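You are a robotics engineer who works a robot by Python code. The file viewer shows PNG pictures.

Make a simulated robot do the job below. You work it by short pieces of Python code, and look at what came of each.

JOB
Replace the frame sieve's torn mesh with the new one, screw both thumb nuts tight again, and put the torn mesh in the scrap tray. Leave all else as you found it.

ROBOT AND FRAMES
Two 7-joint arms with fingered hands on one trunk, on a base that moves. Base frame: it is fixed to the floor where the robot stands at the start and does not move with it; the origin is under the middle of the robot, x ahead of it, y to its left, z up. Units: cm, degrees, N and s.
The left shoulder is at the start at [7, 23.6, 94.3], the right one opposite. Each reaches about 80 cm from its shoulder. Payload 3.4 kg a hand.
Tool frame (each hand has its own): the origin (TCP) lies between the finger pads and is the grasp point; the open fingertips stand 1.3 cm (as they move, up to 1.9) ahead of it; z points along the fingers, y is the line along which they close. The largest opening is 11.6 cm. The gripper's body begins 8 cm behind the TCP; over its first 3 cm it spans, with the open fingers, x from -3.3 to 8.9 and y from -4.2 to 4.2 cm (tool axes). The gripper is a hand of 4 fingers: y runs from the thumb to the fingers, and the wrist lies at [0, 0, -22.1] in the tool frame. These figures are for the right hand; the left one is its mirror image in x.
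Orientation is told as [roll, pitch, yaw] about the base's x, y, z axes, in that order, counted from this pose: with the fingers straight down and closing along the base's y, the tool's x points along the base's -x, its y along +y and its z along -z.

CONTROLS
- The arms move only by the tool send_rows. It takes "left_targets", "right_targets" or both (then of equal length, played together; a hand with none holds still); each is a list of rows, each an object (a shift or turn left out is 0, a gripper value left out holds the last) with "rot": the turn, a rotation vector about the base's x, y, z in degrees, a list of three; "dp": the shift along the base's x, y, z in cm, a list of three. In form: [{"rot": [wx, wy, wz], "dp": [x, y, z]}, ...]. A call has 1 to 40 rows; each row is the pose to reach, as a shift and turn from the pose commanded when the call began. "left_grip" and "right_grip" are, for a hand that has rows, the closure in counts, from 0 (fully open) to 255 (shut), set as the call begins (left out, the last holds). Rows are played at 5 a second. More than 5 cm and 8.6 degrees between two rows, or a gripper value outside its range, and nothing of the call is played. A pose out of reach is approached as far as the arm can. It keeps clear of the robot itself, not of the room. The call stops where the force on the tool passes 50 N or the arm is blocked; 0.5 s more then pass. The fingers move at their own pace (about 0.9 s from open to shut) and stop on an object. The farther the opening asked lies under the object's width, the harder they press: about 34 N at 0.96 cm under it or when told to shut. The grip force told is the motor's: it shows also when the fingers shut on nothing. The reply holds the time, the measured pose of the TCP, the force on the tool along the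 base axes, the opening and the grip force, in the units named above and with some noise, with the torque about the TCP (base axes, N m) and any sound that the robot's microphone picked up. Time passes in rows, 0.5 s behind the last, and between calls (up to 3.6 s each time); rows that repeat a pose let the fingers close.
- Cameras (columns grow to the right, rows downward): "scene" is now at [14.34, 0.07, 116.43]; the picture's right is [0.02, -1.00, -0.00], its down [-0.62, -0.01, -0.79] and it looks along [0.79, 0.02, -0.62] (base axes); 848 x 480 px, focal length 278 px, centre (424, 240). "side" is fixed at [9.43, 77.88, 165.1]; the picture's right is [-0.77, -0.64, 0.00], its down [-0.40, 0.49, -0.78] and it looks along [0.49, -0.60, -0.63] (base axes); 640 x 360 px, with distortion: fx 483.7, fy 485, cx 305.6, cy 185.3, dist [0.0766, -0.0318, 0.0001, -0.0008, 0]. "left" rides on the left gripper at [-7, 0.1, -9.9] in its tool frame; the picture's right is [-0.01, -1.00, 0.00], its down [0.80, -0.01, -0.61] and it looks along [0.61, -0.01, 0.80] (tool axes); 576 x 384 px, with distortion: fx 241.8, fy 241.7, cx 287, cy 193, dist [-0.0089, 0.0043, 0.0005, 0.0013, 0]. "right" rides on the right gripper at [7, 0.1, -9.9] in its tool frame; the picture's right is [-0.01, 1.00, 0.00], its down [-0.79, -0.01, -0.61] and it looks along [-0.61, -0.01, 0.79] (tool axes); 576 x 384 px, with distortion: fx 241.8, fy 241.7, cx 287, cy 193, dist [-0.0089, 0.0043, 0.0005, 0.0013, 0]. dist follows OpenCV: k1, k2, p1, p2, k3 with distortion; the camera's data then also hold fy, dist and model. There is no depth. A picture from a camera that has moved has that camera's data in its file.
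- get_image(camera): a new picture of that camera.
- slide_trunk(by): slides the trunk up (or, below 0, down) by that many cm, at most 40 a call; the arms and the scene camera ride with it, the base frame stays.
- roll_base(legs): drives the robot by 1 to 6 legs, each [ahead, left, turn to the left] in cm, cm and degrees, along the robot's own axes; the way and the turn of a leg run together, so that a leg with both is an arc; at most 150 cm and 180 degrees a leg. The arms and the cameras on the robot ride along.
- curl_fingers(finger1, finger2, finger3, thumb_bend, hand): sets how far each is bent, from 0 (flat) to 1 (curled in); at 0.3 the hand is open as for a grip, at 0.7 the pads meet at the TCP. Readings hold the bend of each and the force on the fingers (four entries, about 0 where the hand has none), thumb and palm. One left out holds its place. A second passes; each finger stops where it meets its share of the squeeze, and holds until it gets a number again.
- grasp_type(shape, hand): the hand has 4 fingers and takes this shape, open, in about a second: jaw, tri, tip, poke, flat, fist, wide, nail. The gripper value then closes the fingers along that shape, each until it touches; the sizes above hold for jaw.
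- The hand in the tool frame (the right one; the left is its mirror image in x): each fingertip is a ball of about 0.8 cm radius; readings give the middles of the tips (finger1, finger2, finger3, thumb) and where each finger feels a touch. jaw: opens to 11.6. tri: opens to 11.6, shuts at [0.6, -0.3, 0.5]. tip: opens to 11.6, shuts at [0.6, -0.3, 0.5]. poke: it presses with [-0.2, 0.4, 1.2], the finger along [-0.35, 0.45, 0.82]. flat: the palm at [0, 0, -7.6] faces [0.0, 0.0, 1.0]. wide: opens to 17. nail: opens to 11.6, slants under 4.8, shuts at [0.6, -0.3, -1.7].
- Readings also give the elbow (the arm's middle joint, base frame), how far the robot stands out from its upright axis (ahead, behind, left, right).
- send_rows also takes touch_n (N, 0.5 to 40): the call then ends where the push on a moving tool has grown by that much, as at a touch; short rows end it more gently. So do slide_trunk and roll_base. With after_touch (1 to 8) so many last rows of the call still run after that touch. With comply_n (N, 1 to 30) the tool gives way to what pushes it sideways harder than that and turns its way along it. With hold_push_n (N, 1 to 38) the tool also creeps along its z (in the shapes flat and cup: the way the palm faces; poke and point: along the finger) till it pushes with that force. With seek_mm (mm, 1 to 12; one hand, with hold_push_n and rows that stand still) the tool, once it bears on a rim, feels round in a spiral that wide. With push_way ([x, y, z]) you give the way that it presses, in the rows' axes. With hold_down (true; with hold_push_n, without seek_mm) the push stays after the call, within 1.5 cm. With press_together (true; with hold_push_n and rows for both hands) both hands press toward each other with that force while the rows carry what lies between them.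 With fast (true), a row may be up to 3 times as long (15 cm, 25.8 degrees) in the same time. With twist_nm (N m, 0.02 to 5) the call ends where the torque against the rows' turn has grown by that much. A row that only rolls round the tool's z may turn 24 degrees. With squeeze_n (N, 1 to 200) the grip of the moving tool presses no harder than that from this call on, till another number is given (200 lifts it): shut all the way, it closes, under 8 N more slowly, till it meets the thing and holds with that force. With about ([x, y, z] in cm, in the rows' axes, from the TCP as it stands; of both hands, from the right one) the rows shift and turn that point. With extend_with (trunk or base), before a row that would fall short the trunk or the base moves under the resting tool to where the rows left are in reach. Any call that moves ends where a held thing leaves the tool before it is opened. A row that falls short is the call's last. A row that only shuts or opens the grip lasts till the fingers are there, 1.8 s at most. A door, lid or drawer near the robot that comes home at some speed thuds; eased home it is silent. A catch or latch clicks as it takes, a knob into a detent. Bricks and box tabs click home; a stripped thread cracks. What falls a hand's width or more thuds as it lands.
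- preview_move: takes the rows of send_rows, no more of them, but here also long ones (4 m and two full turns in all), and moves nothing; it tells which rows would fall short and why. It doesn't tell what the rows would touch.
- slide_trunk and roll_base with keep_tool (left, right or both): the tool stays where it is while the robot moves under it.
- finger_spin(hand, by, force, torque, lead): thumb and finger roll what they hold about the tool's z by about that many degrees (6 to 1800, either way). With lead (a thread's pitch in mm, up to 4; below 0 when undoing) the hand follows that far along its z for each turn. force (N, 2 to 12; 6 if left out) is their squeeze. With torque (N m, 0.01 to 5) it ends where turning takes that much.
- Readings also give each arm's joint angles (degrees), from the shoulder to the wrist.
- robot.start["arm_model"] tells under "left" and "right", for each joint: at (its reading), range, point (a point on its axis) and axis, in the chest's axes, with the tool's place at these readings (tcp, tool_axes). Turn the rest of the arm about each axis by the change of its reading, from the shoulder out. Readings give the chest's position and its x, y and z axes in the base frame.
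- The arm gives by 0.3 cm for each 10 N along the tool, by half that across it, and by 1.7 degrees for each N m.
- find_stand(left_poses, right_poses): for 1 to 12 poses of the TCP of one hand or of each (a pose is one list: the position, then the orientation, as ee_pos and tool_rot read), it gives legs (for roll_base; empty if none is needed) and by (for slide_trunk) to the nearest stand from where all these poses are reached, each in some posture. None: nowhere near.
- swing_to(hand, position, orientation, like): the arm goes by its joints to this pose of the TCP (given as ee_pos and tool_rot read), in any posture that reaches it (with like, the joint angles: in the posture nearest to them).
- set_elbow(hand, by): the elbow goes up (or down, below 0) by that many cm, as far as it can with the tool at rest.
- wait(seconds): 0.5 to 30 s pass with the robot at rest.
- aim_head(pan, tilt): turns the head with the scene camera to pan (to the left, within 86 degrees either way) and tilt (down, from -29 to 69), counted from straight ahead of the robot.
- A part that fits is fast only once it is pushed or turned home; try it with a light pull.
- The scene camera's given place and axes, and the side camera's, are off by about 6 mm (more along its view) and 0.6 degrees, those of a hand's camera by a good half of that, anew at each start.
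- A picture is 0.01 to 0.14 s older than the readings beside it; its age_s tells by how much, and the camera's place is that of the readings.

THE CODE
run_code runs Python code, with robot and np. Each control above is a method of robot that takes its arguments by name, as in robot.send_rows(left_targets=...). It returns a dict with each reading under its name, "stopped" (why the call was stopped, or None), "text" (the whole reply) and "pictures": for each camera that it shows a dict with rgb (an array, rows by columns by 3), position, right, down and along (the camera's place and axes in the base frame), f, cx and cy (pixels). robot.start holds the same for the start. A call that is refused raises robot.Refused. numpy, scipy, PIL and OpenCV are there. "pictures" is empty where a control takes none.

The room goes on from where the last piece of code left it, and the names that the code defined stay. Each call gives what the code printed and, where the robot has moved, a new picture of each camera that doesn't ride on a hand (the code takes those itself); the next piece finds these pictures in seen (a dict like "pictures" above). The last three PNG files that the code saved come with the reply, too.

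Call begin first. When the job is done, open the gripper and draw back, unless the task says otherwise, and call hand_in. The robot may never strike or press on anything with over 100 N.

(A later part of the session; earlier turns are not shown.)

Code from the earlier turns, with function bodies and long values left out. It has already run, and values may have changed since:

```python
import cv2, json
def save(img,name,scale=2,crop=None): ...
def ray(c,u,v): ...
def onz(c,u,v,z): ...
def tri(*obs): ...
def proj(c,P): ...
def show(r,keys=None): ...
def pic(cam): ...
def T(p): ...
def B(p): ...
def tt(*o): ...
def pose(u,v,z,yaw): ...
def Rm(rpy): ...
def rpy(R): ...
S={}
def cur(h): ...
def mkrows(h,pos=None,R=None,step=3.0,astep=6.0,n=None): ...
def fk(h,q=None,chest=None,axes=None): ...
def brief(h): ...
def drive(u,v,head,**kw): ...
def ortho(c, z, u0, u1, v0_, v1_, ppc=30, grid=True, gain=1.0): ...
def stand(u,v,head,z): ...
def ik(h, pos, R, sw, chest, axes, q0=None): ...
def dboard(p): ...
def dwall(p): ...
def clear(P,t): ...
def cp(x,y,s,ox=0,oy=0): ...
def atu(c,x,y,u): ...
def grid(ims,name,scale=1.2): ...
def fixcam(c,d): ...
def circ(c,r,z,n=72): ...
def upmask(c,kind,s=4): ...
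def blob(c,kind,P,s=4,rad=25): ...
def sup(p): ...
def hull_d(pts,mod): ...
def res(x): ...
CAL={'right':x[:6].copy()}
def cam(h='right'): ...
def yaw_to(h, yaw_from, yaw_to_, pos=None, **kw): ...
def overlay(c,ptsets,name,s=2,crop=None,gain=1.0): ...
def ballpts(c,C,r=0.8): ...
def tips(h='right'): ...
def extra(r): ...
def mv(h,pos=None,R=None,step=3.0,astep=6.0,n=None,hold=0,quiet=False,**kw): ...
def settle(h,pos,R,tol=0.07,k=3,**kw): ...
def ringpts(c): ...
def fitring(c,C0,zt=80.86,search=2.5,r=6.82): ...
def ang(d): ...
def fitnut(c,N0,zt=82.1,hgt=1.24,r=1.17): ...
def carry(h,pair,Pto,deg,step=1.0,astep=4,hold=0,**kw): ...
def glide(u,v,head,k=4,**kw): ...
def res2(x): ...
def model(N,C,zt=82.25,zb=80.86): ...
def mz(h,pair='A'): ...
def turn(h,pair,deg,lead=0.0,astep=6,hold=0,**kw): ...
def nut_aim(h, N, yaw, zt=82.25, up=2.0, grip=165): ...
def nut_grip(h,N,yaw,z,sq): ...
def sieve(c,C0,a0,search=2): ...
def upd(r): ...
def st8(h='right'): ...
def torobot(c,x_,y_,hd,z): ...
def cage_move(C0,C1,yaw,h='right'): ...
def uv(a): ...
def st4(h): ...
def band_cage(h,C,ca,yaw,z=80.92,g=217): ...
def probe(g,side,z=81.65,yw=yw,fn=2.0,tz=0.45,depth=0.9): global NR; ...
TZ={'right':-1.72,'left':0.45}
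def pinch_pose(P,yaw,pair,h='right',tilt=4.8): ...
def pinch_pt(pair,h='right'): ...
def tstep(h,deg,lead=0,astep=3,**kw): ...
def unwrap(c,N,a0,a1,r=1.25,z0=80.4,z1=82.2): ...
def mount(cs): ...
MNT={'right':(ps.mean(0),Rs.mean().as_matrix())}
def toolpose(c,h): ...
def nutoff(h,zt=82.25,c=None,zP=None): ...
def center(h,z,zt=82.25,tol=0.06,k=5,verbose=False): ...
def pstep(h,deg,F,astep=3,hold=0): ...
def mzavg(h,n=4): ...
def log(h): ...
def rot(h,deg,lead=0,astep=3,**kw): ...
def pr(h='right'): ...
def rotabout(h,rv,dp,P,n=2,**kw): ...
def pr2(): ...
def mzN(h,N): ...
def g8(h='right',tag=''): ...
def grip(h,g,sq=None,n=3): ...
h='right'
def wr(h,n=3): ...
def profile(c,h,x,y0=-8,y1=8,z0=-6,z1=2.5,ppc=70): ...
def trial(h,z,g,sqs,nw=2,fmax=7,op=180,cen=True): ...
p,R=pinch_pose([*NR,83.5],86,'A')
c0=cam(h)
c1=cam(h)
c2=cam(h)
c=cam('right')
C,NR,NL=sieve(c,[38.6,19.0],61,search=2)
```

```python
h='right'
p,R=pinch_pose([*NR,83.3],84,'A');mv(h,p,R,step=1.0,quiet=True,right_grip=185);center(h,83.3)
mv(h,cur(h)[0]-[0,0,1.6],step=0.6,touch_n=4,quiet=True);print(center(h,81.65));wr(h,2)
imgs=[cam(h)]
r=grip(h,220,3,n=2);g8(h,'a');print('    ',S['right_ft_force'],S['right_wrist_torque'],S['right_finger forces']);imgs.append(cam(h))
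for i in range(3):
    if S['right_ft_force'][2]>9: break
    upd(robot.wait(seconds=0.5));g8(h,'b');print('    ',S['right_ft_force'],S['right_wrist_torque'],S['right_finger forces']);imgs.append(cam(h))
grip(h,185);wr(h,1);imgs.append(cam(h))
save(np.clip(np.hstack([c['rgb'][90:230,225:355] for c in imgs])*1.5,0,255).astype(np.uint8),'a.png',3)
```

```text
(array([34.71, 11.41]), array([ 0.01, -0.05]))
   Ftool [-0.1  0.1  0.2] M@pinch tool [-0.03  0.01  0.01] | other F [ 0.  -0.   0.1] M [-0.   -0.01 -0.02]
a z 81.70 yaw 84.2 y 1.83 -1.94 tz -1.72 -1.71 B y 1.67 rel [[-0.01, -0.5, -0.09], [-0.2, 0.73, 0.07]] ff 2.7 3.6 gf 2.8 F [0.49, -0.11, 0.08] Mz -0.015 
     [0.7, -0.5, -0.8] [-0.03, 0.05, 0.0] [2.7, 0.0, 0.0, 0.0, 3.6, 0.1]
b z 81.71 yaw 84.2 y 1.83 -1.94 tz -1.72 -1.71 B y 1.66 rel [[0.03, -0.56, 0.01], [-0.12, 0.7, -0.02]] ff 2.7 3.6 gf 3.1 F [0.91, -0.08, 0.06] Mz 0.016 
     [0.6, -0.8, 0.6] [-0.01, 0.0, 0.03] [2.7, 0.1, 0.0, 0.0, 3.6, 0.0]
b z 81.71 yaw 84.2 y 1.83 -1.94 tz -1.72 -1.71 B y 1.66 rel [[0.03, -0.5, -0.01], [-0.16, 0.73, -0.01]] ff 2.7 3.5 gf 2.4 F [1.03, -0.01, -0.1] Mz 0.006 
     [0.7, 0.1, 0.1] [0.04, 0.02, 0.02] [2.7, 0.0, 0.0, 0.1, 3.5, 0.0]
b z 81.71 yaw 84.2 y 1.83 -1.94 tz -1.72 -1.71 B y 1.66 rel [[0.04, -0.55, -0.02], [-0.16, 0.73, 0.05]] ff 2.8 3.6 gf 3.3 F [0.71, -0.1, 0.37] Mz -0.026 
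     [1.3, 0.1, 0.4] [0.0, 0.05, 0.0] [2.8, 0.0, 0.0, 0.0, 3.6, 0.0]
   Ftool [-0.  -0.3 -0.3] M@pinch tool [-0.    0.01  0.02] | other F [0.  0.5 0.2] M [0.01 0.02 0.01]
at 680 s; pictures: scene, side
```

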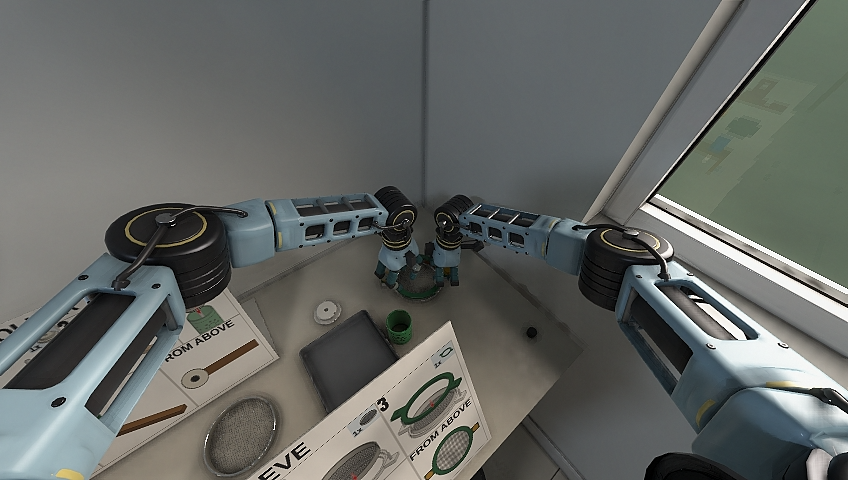

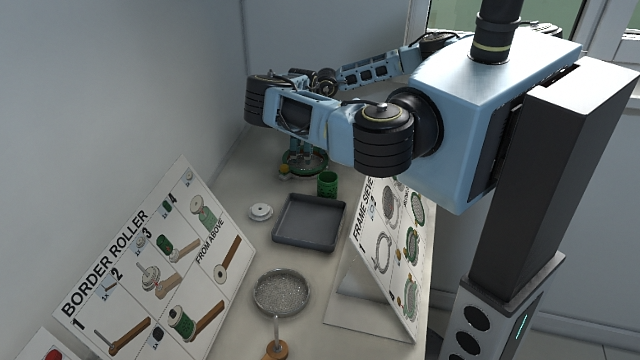

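```python
print(center(h,81.65))
def ramp(h,g,sqs,fmax=8):
    for sq in sqs:
        grip(h,g,sq,n=2);y=g8(h,'  sq%d'%sq)
        tc=S.get(h+'_touch') or [None]*4
        if S[h+'_ft_force'][2]>fmax or y<1.5 or tc[0] is None or tc[3] is None:
            print('ABORT',S[h+'_ft_force']);grip(h,185);return False
    return True
ok=ramp(h,236,[3,5,8,12,16,20,26])
c=cam(h);save(np.clip(c['rgb'][80:260,190:390]*1.5,0,255).astype(np.uint8),'a.png',5);print(nutoff(h,c=c))
if ok: wr(h,2);g8(h)
```

```text
(array([34.69, 11.42]), array([0.01, 0.01]))
  sq3 z 81.71 yaw 84.2 y 1.92 -1.81 tz -1.73 -1.66 B y 1.49 rel [[0.01, -0.59, -0.09], [-0.11, 0.59, 0.0]] ff 3.2 3.8 gf 3.1 F [0.23, 0.01, 0.41] Mz -0.035 
  sq5 z 81.71 yaw 84.1 y 1.92 -1.81 tz -1.73 -1.66 B y 1.36 rel [[0.03, -0.61, -0.02], [-0.16, 0.53, -0.08]] ff 4.9 5.8 gf 4.9 F [0.29, -0.51, -0.02] Mz -0.0 
  sq8 z 81.70 yaw 84.1 y 1.92 -1.81 tz -1.73 -1.66 B y 1.02 rel [[0.03, -0.62, -0.02], [-0.15, 0.62, -0.09]] ff 7.7 8.2 gf 7.8 F [0.77, -0.64, 0.02] Mz -0.065 
  sq12 z 81.70 yaw 84.1 y 1.78 -1.72 tz -1.79 -1.65 B y 0.88 rel [[0.08, -0.53, 0.03], [-0.05, 0.48, 0.0]] ff 11.0 11.4 gf 12.3 F [0.36, -0.31, -0.28] Mz 0.006 
  sq16 z 81.68 yaw 84.1 y 1.78 -1.68 tz -1.79 -1.78 B y 0.70 rel [[0.05, -0.48, 0.13], [-0.11, 0.43, 0.0]] ff 15.1 15.7 gf 15.7 F [0.41, -0.24, 0.03] Mz -0.04 
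  sq20 z 81.68 yaw 84.1 y 1.83 -1.68 tz -1.83 -1.78 B y 0.59 rel [[-0.11, -0.6, 0.04], [-0.12, 0.39, -0.06]] ff 18.4 19.2 gf 20.3 F [0.63, 0.07, -0.12] Mz -0.057 
  sq26 z 81.67 yaw 84.1 y 1.83 -1.68 tz -1.83 -1.78 B y 0.59 rel [[-0.1, -0.52, 0.06], [-0.13, 0.44, 0.01]] ff 19.9 20.5 gf 21.9 F [0.24, -0.66, -0.01] Mz -0.034 
(array([34.69, 11.33]), array([-0.02, -0.09]), array([ 0.09, -0.02]))
   Ftool [ 0.2 -0.3 -0. ] M@pinch tool [-0.04 -0.04  0.06] | other F [0.  0.2 0. ] M [0.02 0.   0.01]
 z 81.67 yaw 84.1 y 1.83 -1.68 tz -1.83 -1.78 B y 0.59 rel [[-0.04, -0.47, -0.02], [-0.11, 0.53, -0.01]] ff 20.8 21.1 gf 22.2 F [0.07, -0.4, -0.04] Mz -0.023
at 686 s; pictures: scene, side, a.png
```

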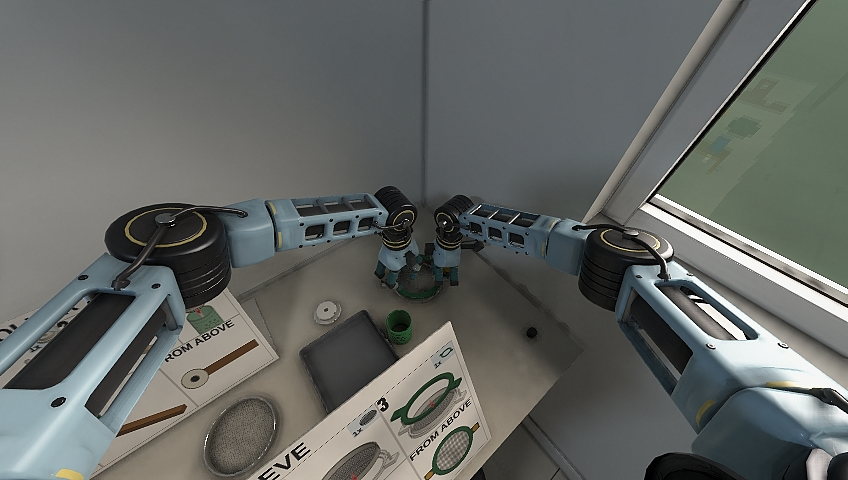

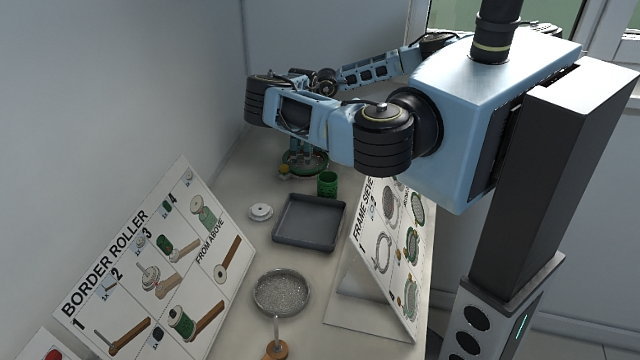

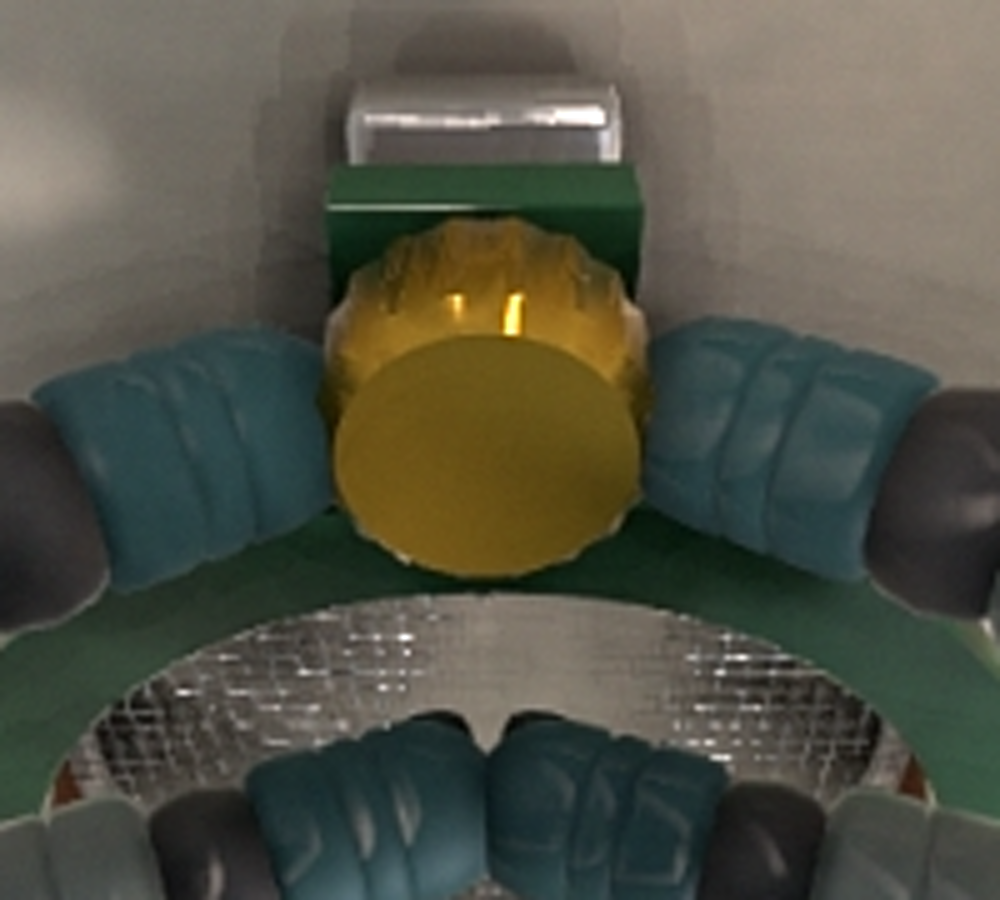

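```python
grip('right',185,n=3);g8('right','open')
print(S["left joints allow a turn about the tool's z of"],MNT['right'],CAL)
mv('left',cur('left')[0]+[0,0,3],step=1.5,quiet=True)
upd(robot.grasp_type(shape='nail',hand='left'));grip('left',185,n=4);TZ['left']=-1.75
NLg=NR+16.5*uv(59)
p,R=pinch_pose([*NLg,87],84,'A','left')
print(robot.preview_move(left_targets=mkrows('left',p,R))['text'][-300:])
mv('left',p,R,step=1.5,astep=6,hold=1,touch_n=4)
ps=[];Ms=[]
for i in range(8):
    upd(robot.wait(seconds=0.5));c=cam('left');p_,R_=cur('left');M=np.array([c['right'],c['down'],c['along']]).T
    ps.append(R_.T@(c['position']-p_));Ms.append(R_.T@M)
print(np.std(ps,0),np.mean(ps,0))
u_,_,vt=np.linalg.svd(np.mean(Ms,0));MNT['left']=(np.mean(ps,0),u_@vt)
print(nutoff('left',c=c),nutoff.z)
save(np.clip(c['rgb']*1.4,0,255).astype(np.uint8),'l.png',2)
```

```text
open z 81.72 yaw 84.1 y 2.38 -2.37 tz -1.59 -1.73 B y 2.33 rel [None, None] ff 0.0 0.1 gf 0.1 F [-0.06, -0.13, -0.26] Mz 0.024 
[180.0, -160.0] (array([ 6.55,  0.11, -9.72]), array([[-0.01, -0.79, -0.61],
       [ 1.  , -0.01, -0.01],
       [-0.  , -0.61,  0.79]])) {'right': array([ 0.06,  0.26,  0.39, -0.13, -0.04,  0.31]), 'left': array([-0.07,  0.16,  0.44, -0.33,  0.59, -0.47])}
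every row is in reach
left fingertips at the last pose, as now bent (base frame): [[82.0, -3.0, 87.1], [81.7, -6.8, 87.4], [86.2, -7.3, 87.4], [86.7, -3.5, 87.0]]
left stop: None | T [42.19 23.72 85.45] B [84.21, -5.27, 85.45] rot [0.2, 4.6, 84.0] F [-0.6, 1.5, 0.1] M [0.0, 0.0, -0.01] w 3.19 ff 0.0
   q [81.5, 9.8, -106.1, 60.6, -85.8, 66.9, 52.8] sh [ 13.98  66.84 122.44] el [ 37.64  53.68 117.56] wr [ 42.97  25.39 107.54] t 693.7
[0. 0. 0.] [-6.62  0.09 -9.54]
(array([43.45, 25.54]), array([0.21, 0.07]), array([-0.17, -0.15])) 87.03386882204481
at 698 s; pictures: scene, side, l.png
```

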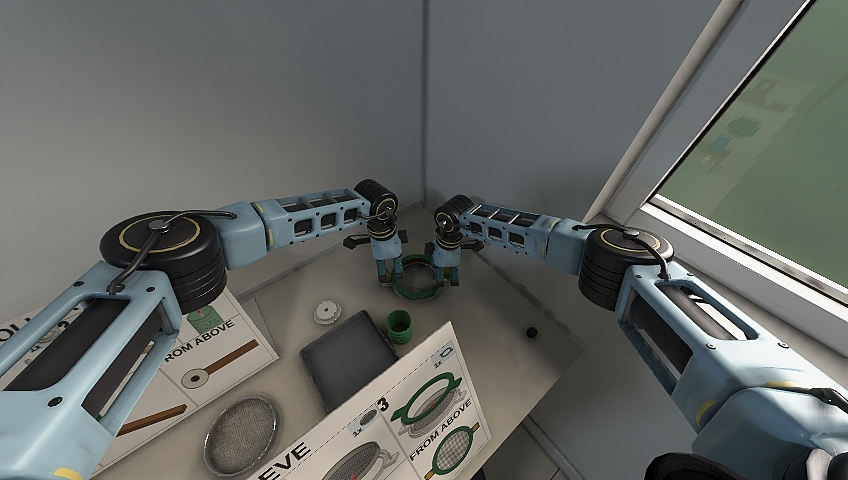

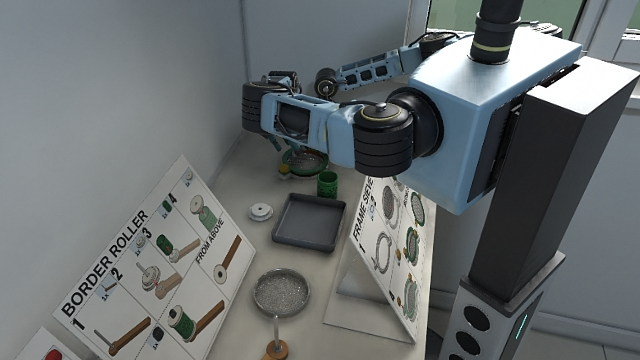

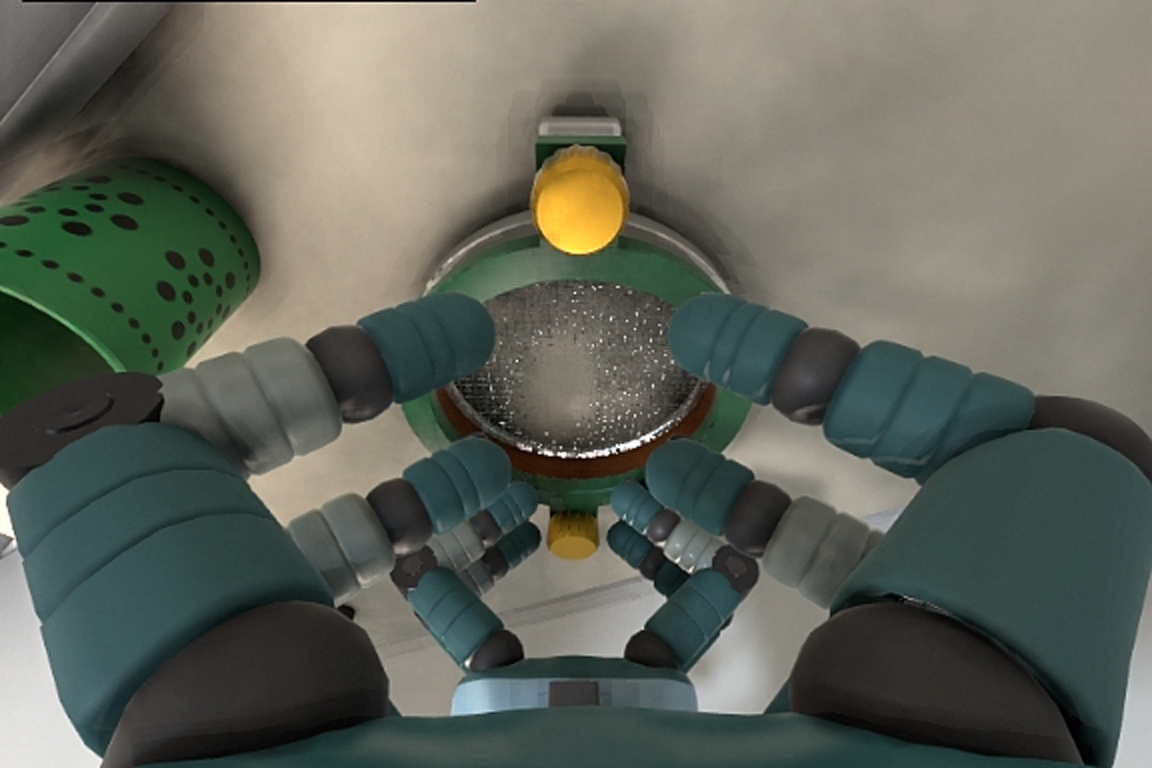

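```python
print(center('left',83.6,verbose=True))
mv('left',cur('left')[0]-[0,0,1.9],step=0.5,touch_n=3,quiet=True);print(center('left',81.68,verbose=True))
c=cam('left');N,d,dt=nutoff('left',c=c)
overlay(c,[circ(N,1.1,82.27,24),circ(N,1.23,80.9,24)]+[ballpts(c,t,0.75) for t in tips('left')],'l.png',4,crop=(160,70,420,290),gain=1.3)
pr('left');pr('right')
```

```text
off [-0.17 -0.15] -3.43
   off [-0.02 -0.07] -0.63
   off [-0.05 -0.  ] -0.01
(array([43.33, 25.65]), array([-0.05, -0.  ]))
   off [-0.09  0.03] 0.02
   off [-0.06 -0.02] 0.02
   off [-0.03 -0.01] 0.0
(array([43.41, 25.7 ]), array([-0.03, -0.01]))
[42.49 23.83 80.09] [0.2, 4.6, 83.9] F [-0.6, -0.4, -0.7] M [0.0, 0.03, -0.03] tips [-1.86, 2.47, -1.81] [-1.94, -2.38, -1.75] ff [0.0, 0.1, 0.1, 0.0, 0.0, 0.0] 0.1 None None
[35.75 13.14 80.15] [0.1, -5.1, 84.1] F [0.7, -0.8, -0.3] M [0.04, 0.0, 0.0] tips [1.95, 2.38, -1.59] [1.92, -2.37, -1.73] ff [0.0, 0.0, 0.0, 0.0, 0.0, 0.0] 0.1 None None
at 702 s; pictures: scene, side, l.png
```

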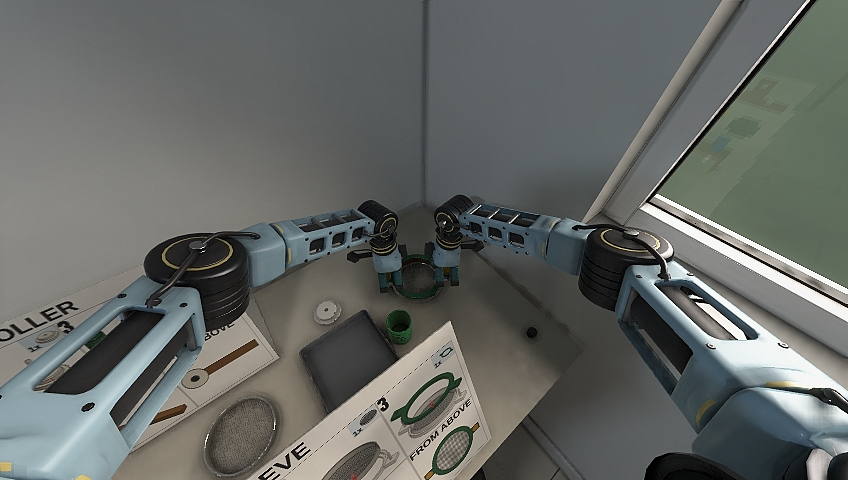

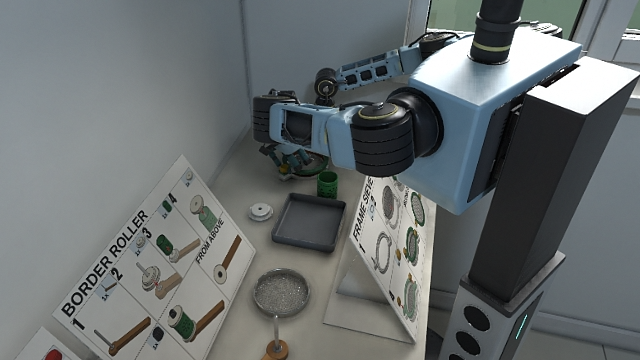

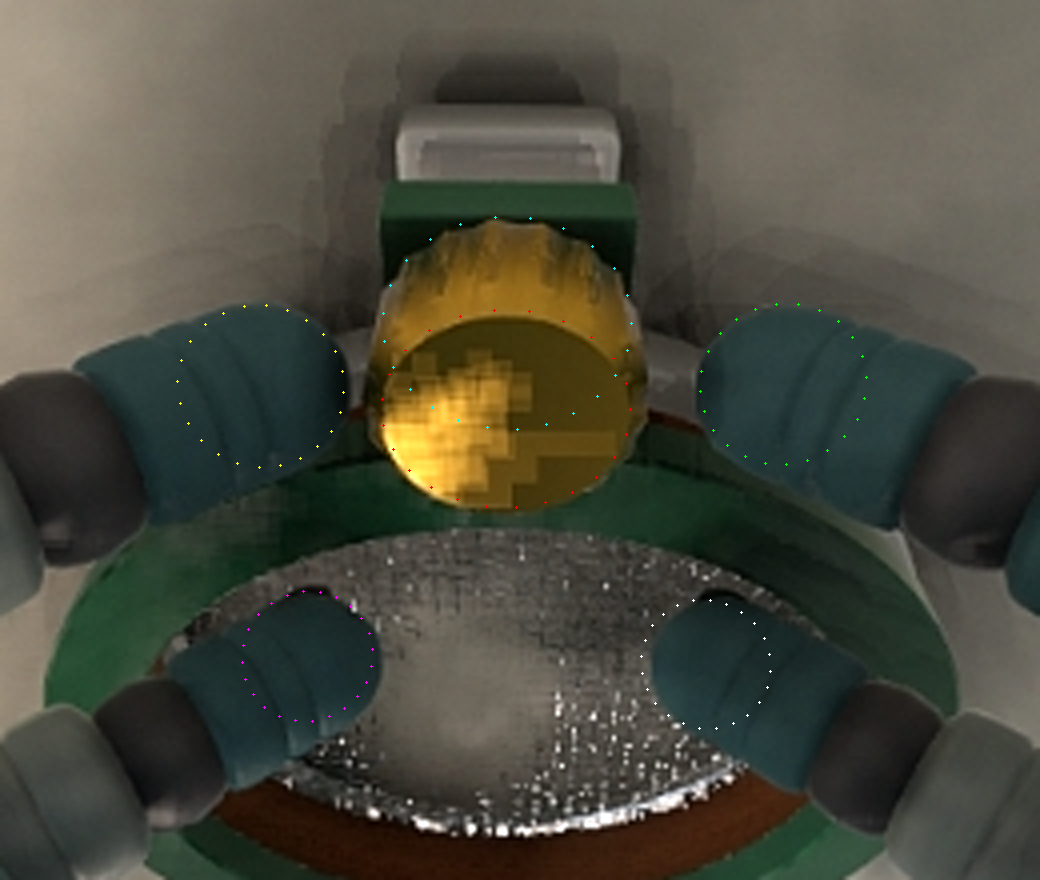

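```python
grip('left',202,3,n=3);g8('left','L')
print(center('right',81.68))
ok=ramp('right',238,[3,8,14,20,26])
imgs=[]
def stat(h):
    tc=S.get(h+'_touch') or [None]*4;ft=S[h+'_fingertips']
    if tc[0] is None or tc[3] is None: return False
    off=(tc[0][0]-ft[0][0]+tc[3][0]-ft[3][0])/2
    return abs(off)<0.25 and (ft[0][1]-ft[3][1])/2>1.55 and S[h+'_ft_force'][2]<7
if ok:
    imgs.append(cam('right'))
    for i in range(6):
        rot('right',2,astep=2);g8('right','turn');print('        L',S['left_ft_force'],S['left_finger forces'],S['left_fingertips'][0][1],S['left_fingertips'][3][1])
        imgs.append(cam('right'))
        if not stat('right'): grip('right',185);print('ABORT');break
    save(np.clip(np.hstack([c['rgb'][90:220,235:345] for c in imgs])*1.5,0,255).astype(np.uint8),'a.png',2.5)
```

```text
L z 81.70 yaw 83.9 y 2.07 -2.06 tz -1.74 -1.71 B y 1.96 rel [[0.19, -0.74, 0.04], [-0.07, 0.73, 0.06]] ff 0.5 0.4 gf 0.1 F [-0.3, 0.02, -0.06] Mz 0.016 
(array([34.54, 11.47]), array([0.02, 0.  ]))
  sq3 z 81.74 yaw 84.1 y 1.90 -1.85 tz -1.69 -1.68 B y 1.40 rel [[-0.07, -0.61, 0.02], [-0.19, 0.63, 0.01]] ff 4.1 4.6 gf 3.3 F [0.38, -0.16, 0.39] Mz -0.016 
  sq8 z 81.74 yaw 84.1 y 1.78 -1.85 tz -1.71 -1.68 B y 1.15 rel [[-0.02, -0.47, -0.02], [-0.19, 0.63, 0.01]] ff 8.7 9.0 gf 7.9 F [-0.04, -0.17, -0.05] Mz -0.019 
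  sq14 z 81.72 yaw 84.1 y 1.78 -1.85 tz -1.71 -1.68 B y 0.71 rel [[0.04, -0.46, -0.03], [-0.16, 0.58, -0.07]] ff 13.9 14.1 gf 13.8 F [0.11, -0.4, -0.17] Mz -0.04 
  sq20 z 81.71 yaw 84.1 y 1.78 -1.70 tz -1.71 -1.77 B y 0.57 rel [[0.03, -0.44, 0.02], [-0.09, 0.52, 0.0]] ff 18.9 19.1 gf 20.0 F [0.32, -0.33, -0.08] Mz 0.013 
  sq26 z 81.70 yaw 84.2 y 1.74 -1.70 tz -1.68 -1.77 B y 0.54 rel [[-0.01, -0.45, -0.04], [-0.11, 0.35, -0.07]] ff 23.2 23.2 gf 24.1 F [-0.08, -0.26, 0.26] Mz -0.031 
turn z 81.70 yaw 85.7 y 1.74 -1.70 tz -1.68 -1.77 B y 0.54 rel [[0.1, -0.46, -0.08], [-0.05, 0.38, -0.01]] ff 24.0 24.7 gf 24.4 F [1.6, -0.5, 0.4] Mz -0.133 
        L [0.1, 0.0, 0.8] [0.8, 0.0, 0.0, 0.0, 0.2, 0.1] 2.01 -2.01
turn z 81.69 yaw 87.7 y 1.81 -1.70 tz -1.69 -1.77 B y 0.54 rel [[0.02, -0.58, -0.01], [-0.09, 0.42, 0.0]] ff 24.6 26.0 gf 24.4 F [2.1, 0.2, -0.3] Mz -0.223 
        L [-0.9, -0.7, -0.4] [0.9, 0.1, 0.0, 0.1, 0.1, 0.0] 2.01 -2.01
turn z 81.71 yaw 89.5 y 1.68 -1.70 tz -1.63 -1.77 B y 0.54 rel [[0.05, -0.41, -0.1], [0.07, 0.42, -0.02]] ff 24.0 22.4 gf 24.1 F [-0.4, 1.1, -0.4] Mz -0.072 
        L [-0.4, 0.0, 0.0] [0.7, 0.0, 0.1, 0.0, 0.0, 0.0] 2.01 -2.01
turn z 81.71 yaw 91.7 y 1.68 -1.75 tz -1.63 -1.57 B y 0.77 rel [[0.08, -0.41, -0.18], [0.17, 0.45, -0.08]] ff 14.4 13.5 gf 11.1 F [-1.4, 0.4, 0.4] Mz 0.008 
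        L [-0.2, -0.7, -0.7] [0.6, 0.1, 0.0, 0.1, 0.2, 0.0] 2.01 -2.01
turn z 81.66 yaw 93.7 y 1.68 -1.75 tz -1.63 -1.57 B y 0.79 rel [[0.08, -0.49, -0.12], [0.14, 0.43, -0.14]] ff 12.3 11.9 gf 12.3 F [-0.1, 1.2, -0.8] Mz -0.09 
        L [-0.3, 0.5, 0.3] [0.2, 0.1, 0.1, 0.0, 0.0, 0.0] 2.05 -2.01
turn z 81.69 yaw 95.6 y 1.68 -1.66 tz -1.63 -1.66 B y 0.76 rel [[0.07, -0.51, -0.2], [0.1, 0.4, -0.03]] ff 13.6 13.2 gf 21.0 F [0.7, 0.8, 0.6] Mz -0.056 
        L [0.2, 0.0, 0.2] [0.2, 0.1, 0.0, 0.1, 0.1, 0.1] 2.0 -2.01
at 713 s; pictures: scene, side, a.png
```

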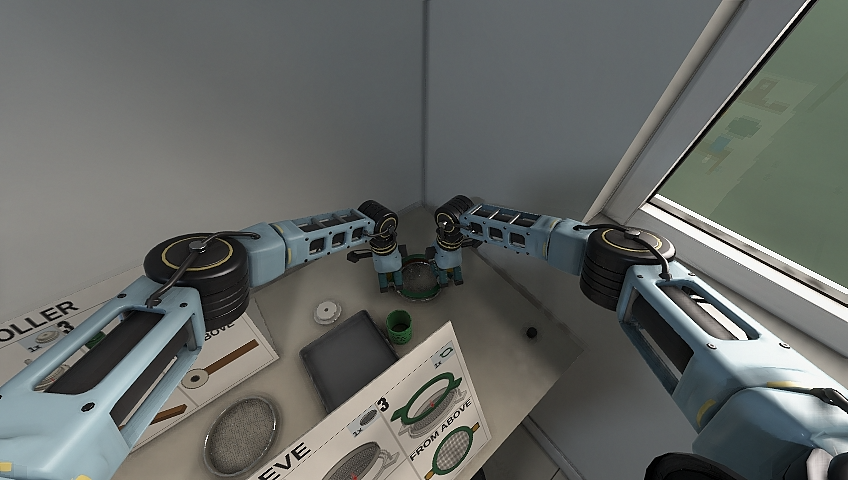

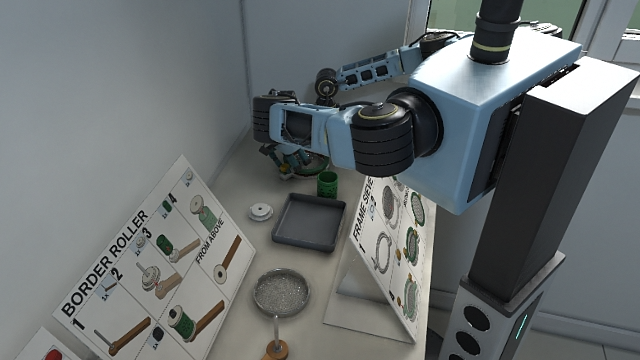

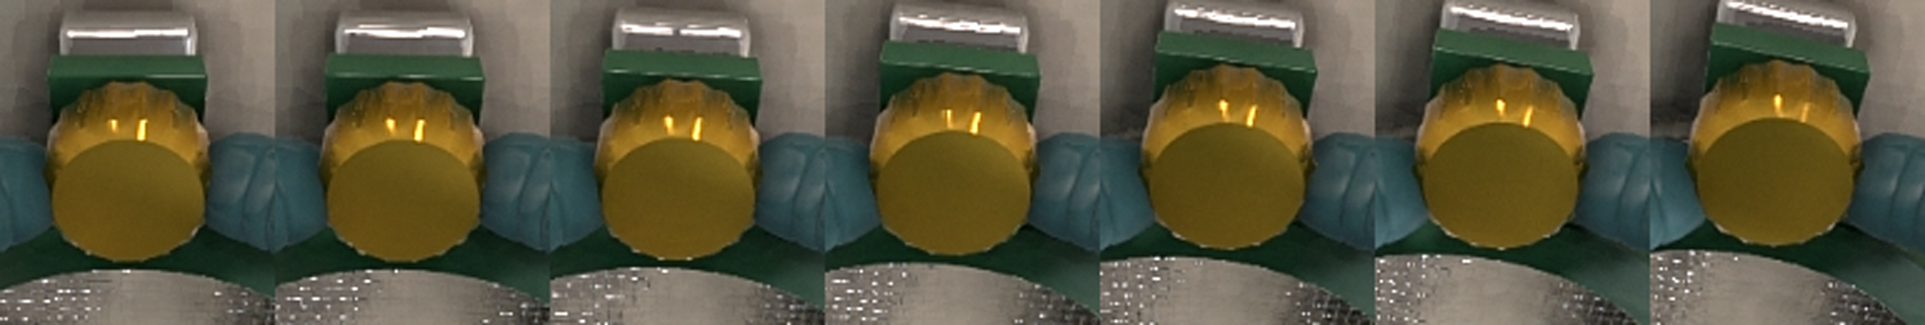

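```python
grip('right',190);imgs.append(cam('right'))
rows=[]
for c in imgs:
    N,_,_=nutoff('right',c=c)
    u=unwrap(c,N,239-70,239+70,r=1.22,z0=80.6,z1=82.3);rows.append(u);print(N,end=' ')
a=np.vstack(rows)
for x in np.arange(-60,61,20): cv2.line(a,(int((x+70)/140*899),0),(int((x+70)/140*899),a.shape[0]),(0,255,255),1)
save(a,'a.png',1.2)
```

```text
[34.55 11.43] [34.65 11.38] [34.63 11.45] [34.5  11.35] [34.46 11.36] [34.59 11.16] [34.61 11.2 ] [34.59 11.15]
at 714 s; pictures: scene, side, a.png
```

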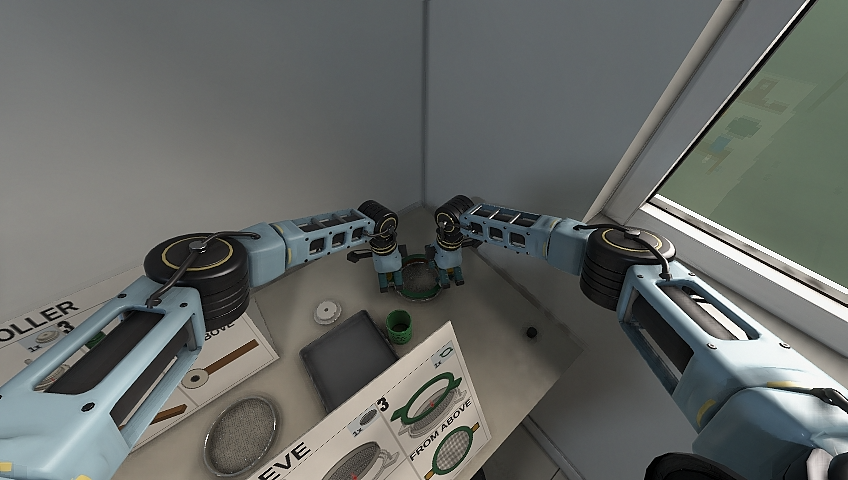

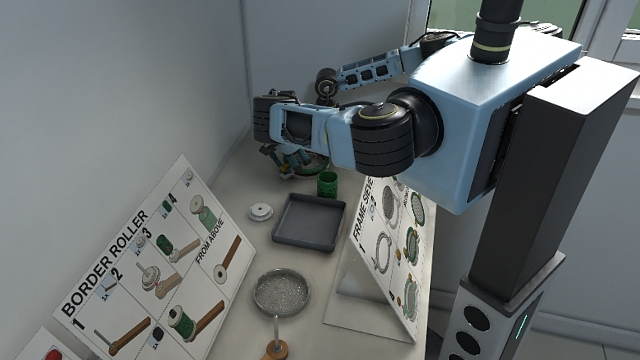

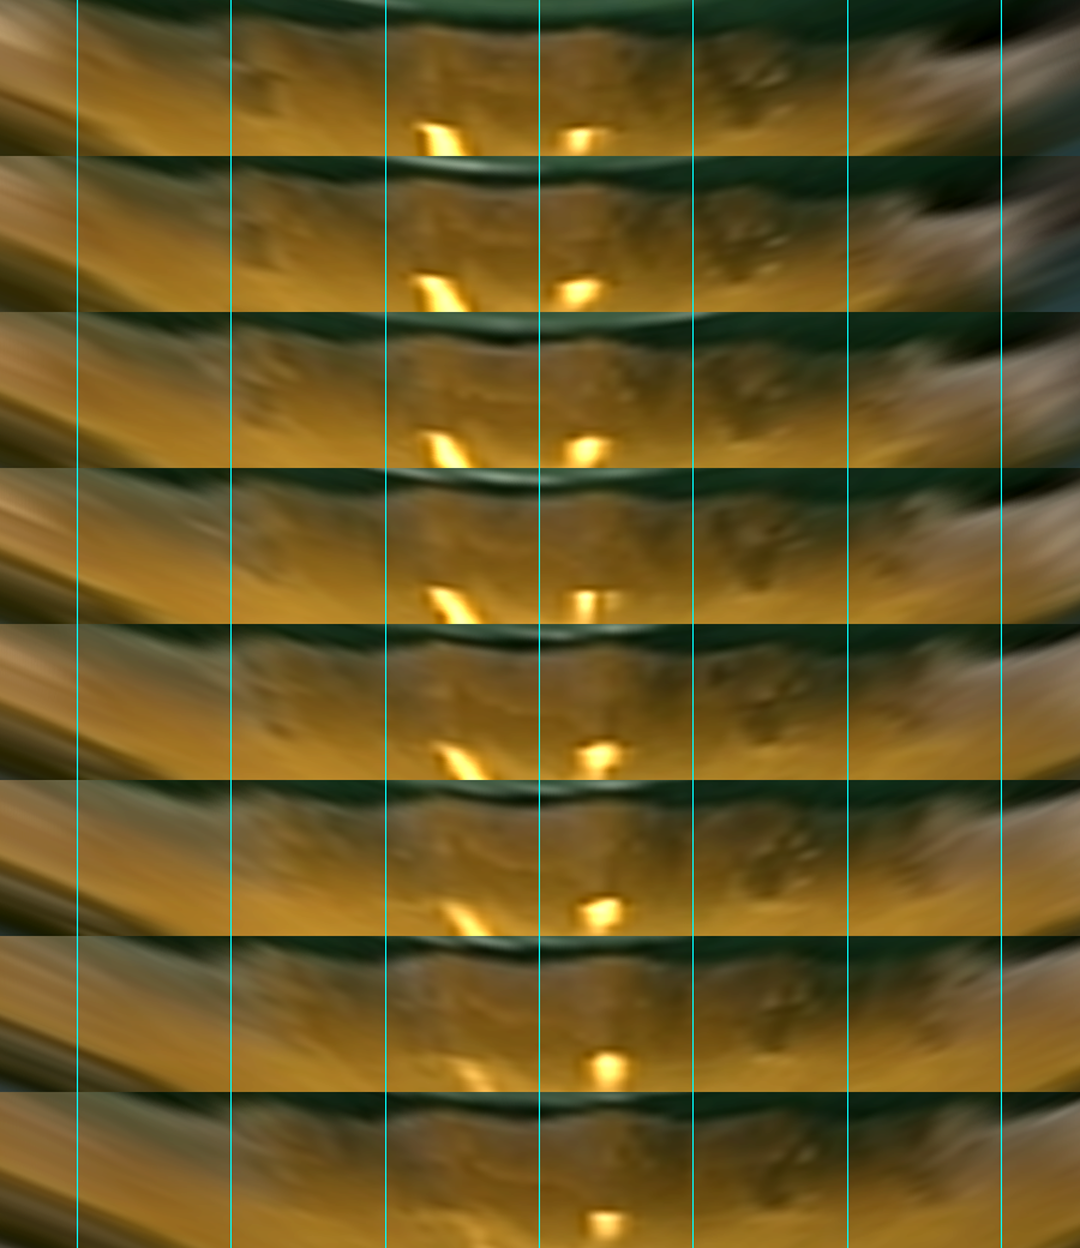

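```python
h='right'
grip('left',185);rot(h,-11.5,astep=4)
print(center(h,82.05))
ok=ramp(h,238,[3,10])
if ok:
    for i in range(5):
        upd(robot.send_rows(right_targets=[{'dp':[0,0,-0.12]}]));g8(h,'push');F0=S['right_ft_force'][2]
        upd(robot.wait(seconds=1.0));print('       then',S['right_mean force'],S['right_ft_force'])
    grip(h,185)
```

```text
(array([34.6 , 11.13]), array([-0.03,  0.01]))
  sq3 z 81.94 yaw 84.4 y 1.94 -1.88 tz -1.74 -1.83 B y 1.40 rel [[-0.06, -0.6, 0.01], [-0.05, 0.53, 0.03]] ff 2.3 2.5 gf 3.1 F [-0.04, 0.04, -0.13] Mz -0.018 
  sq10 z 81.93 yaw 84.4 y 1.74 -1.82 tz -1.81 -1.77 B y 0.64 rel [[-0.06, -0.45, -0.05], [-0.12, 0.53, 0.03]] ff 9.5 9.5 gf 9.3 F [-0.13, 0.1, 0.2] Mz -0.031 
push z 81.90 yaw 84.4 y 1.74 -1.82 tz -1.81 -1.77 B y 0.68 rel [[-0.01, -0.44, 0.02], [-0.11, 0.46, -0.08]] ff 10.2 9.5 gf 10.9 F [-0.3, 0.2, 0.9] Mz -0.003 
       then [-0.51, 0.43, 0.89] [-0.3, 1.1, 0.9]
push z 82.01 yaw 84.4 y 1.74 -1.82 tz -1.81 -1.77 B y 0.68 rel [[0.01, -0.36, 0.05], [-0.08, 0.5, -0.03]] ff 10.7 9.8 gf 10.3 F [-1.2, 0.0, 2.6] Mz 0.004 
       then [-0.85, 0.15, 3.1] [-0.1, -0.8, 2.4]
push z 81.99 yaw 84.4 y 1.74 -1.82 tz -1.81 -1.77 B y 0.68 rel [[0.0, -0.39, -0.04], [-0.11, 0.48, -0.06]] ff 11.2 10.0 gf 9.9 F [-0.9, 0.2, 4.0] Mz -0.021 
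       then [-1.0, 0.01, 4.18] [-0.9, 0.1, 3.9]
push z 81.74 yaw 84.4 y 1.74 -1.82 tz -1.81 -1.77 B y 0.68 rel [[-0.03, -0.39, 0.03], [-0.05, 0.55, 0.03]] ff 12.2 11.0 gf 9.9 F [-0.9, -0.9, 4.9] Mz -0.003 
       then [-1.05, -0.15, 6.43] [-1.6, -0.3, 6.2]
push z 81.73 yaw 84.3 y 1.74 -1.82 tz -1.81 -1.77 B y 0.68 rel [[-0.02, -0.44, 0.0], [-0.12, 0.53, -0.09]] ff 12.3 13.2 gf 10.0 F [0.8, -2.2, 8.1] Mz -0.051 
       then [-0.28, -0.69, 7.64] [-0.4, -1.1, 7.6]
at 729 s; pictures: scene, side
```

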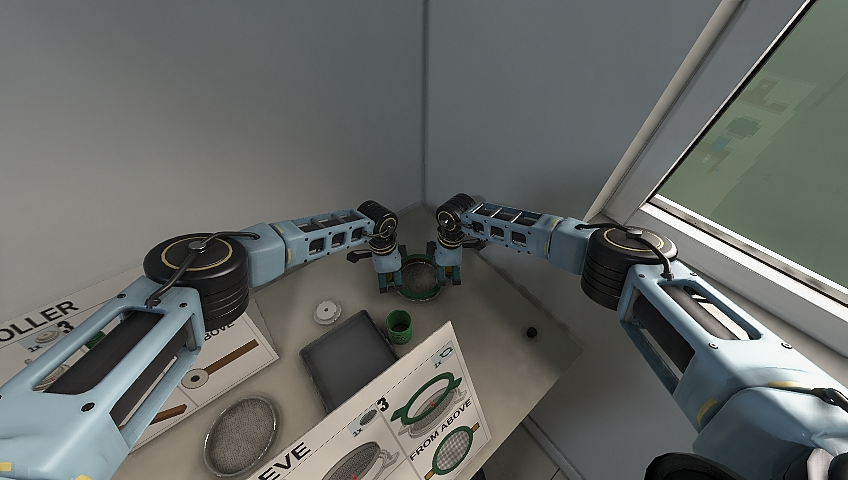

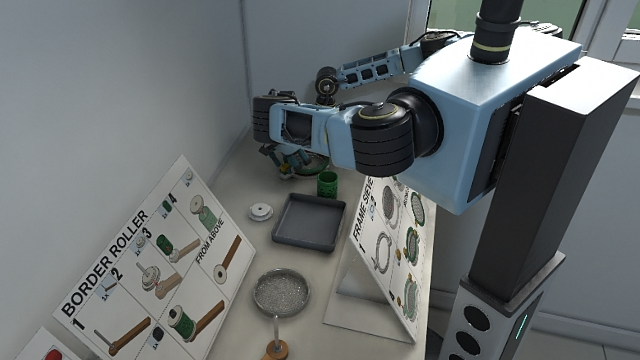

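```python
print(center(h,82.1))
ok=ramp(h,238,[4])
if ok:
    for i in range(7):
        upd(robot.send_rows(right_targets=[{'dp':[0,0,-0.11]}]*3));g8(h,'push');
        if S['right_ft_force'][2]>14: break
    grip(h,185)
```

```text
(array([34.52, 11.08]), array([-0.08,  0.03]))
  sq4 z 82.20 yaw 84.3 y 1.88 -1.78 tz -1.71 -1.74 B y 1.38 rel [[-0.1, -0.66, -0.02], [0.06, 0.58, 0.11]] ff 4.9 5.0 gf 3.8 F [0.31, -0.2, 0.34] Mz 0.001 
push z 82.17 yaw 84.3 y 1.74 -1.78 tz -1.65 -1.74 B y 1.38 rel [[-0.03, -0.41, -0.07], [0.03, 0.47, 0.05]] ff 4.8 6.1 gf 4.2 F [0.95, -0.22, 1.4] Mz -0.0 
push z 82.07 yaw 84.3 y 1.74 -1.78 tz -1.65 -1.74 B y 1.38 rel [[-0.05, -0.46, -0.02], [-0.08, 0.42, 0.07]] ff 5.9 5.7 gf 3.8 F [0.05, -0.06, 3.08] Mz -0.026 
push z 82.06 yaw 84.3 y 1.74 -1.78 tz -1.65 -1.74 B y 1.38 rel [[-0.05, -0.37, -0.01], [-0.07, 0.47, 0.11]] ff 6.6 6.3 gf 4.2 F [0.3, -0.06, 4.27] Mz 0.003 
push z 82.04 yaw 84.4 y 1.74 -1.74 tz -1.65 -1.81 B y 1.38 rel [[-0.01, -0.53, -0.04], [-0.05, 0.44, 0.08]] ff 6.2 7.6 gf 3.5 F [1.04, -0.26, 5.85] Mz 0.011 
push z 81.77 yaw 84.3 y 1.74 -1.74 tz -1.65 -1.81 B y 1.38 rel [[-0.02, -0.45, -0.11], [-0.06, 0.42, 0.05]] ff 7.1 7.0 gf 3.5 F [0.48, -0.02, 6.88] Mz 0.003 
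push z 81.73 yaw 84.3 y 1.74 -1.74 tz -1.65 -1.81 B y 1.38 rel [[-0.05, -0.45, -0.09], [-0.09, 0.32, -0.01]] ff 7.1 6.7 gf 3.9 F [-0.02, 0.03, 6.68] Mz -0.014 
push z 81.83 yaw 84.3 y 1.80 -1.74 tz -1.85 -1.81 B y 1.38 rel [[0.01, -0.53, 0.07], [-0.06, 0.37, -0.03]] ff 7.7 7.1 gf 4.0 F [-0.82, -0.13, 8.09] Mz -0.059
at 740 s; pictures: scene, side
```

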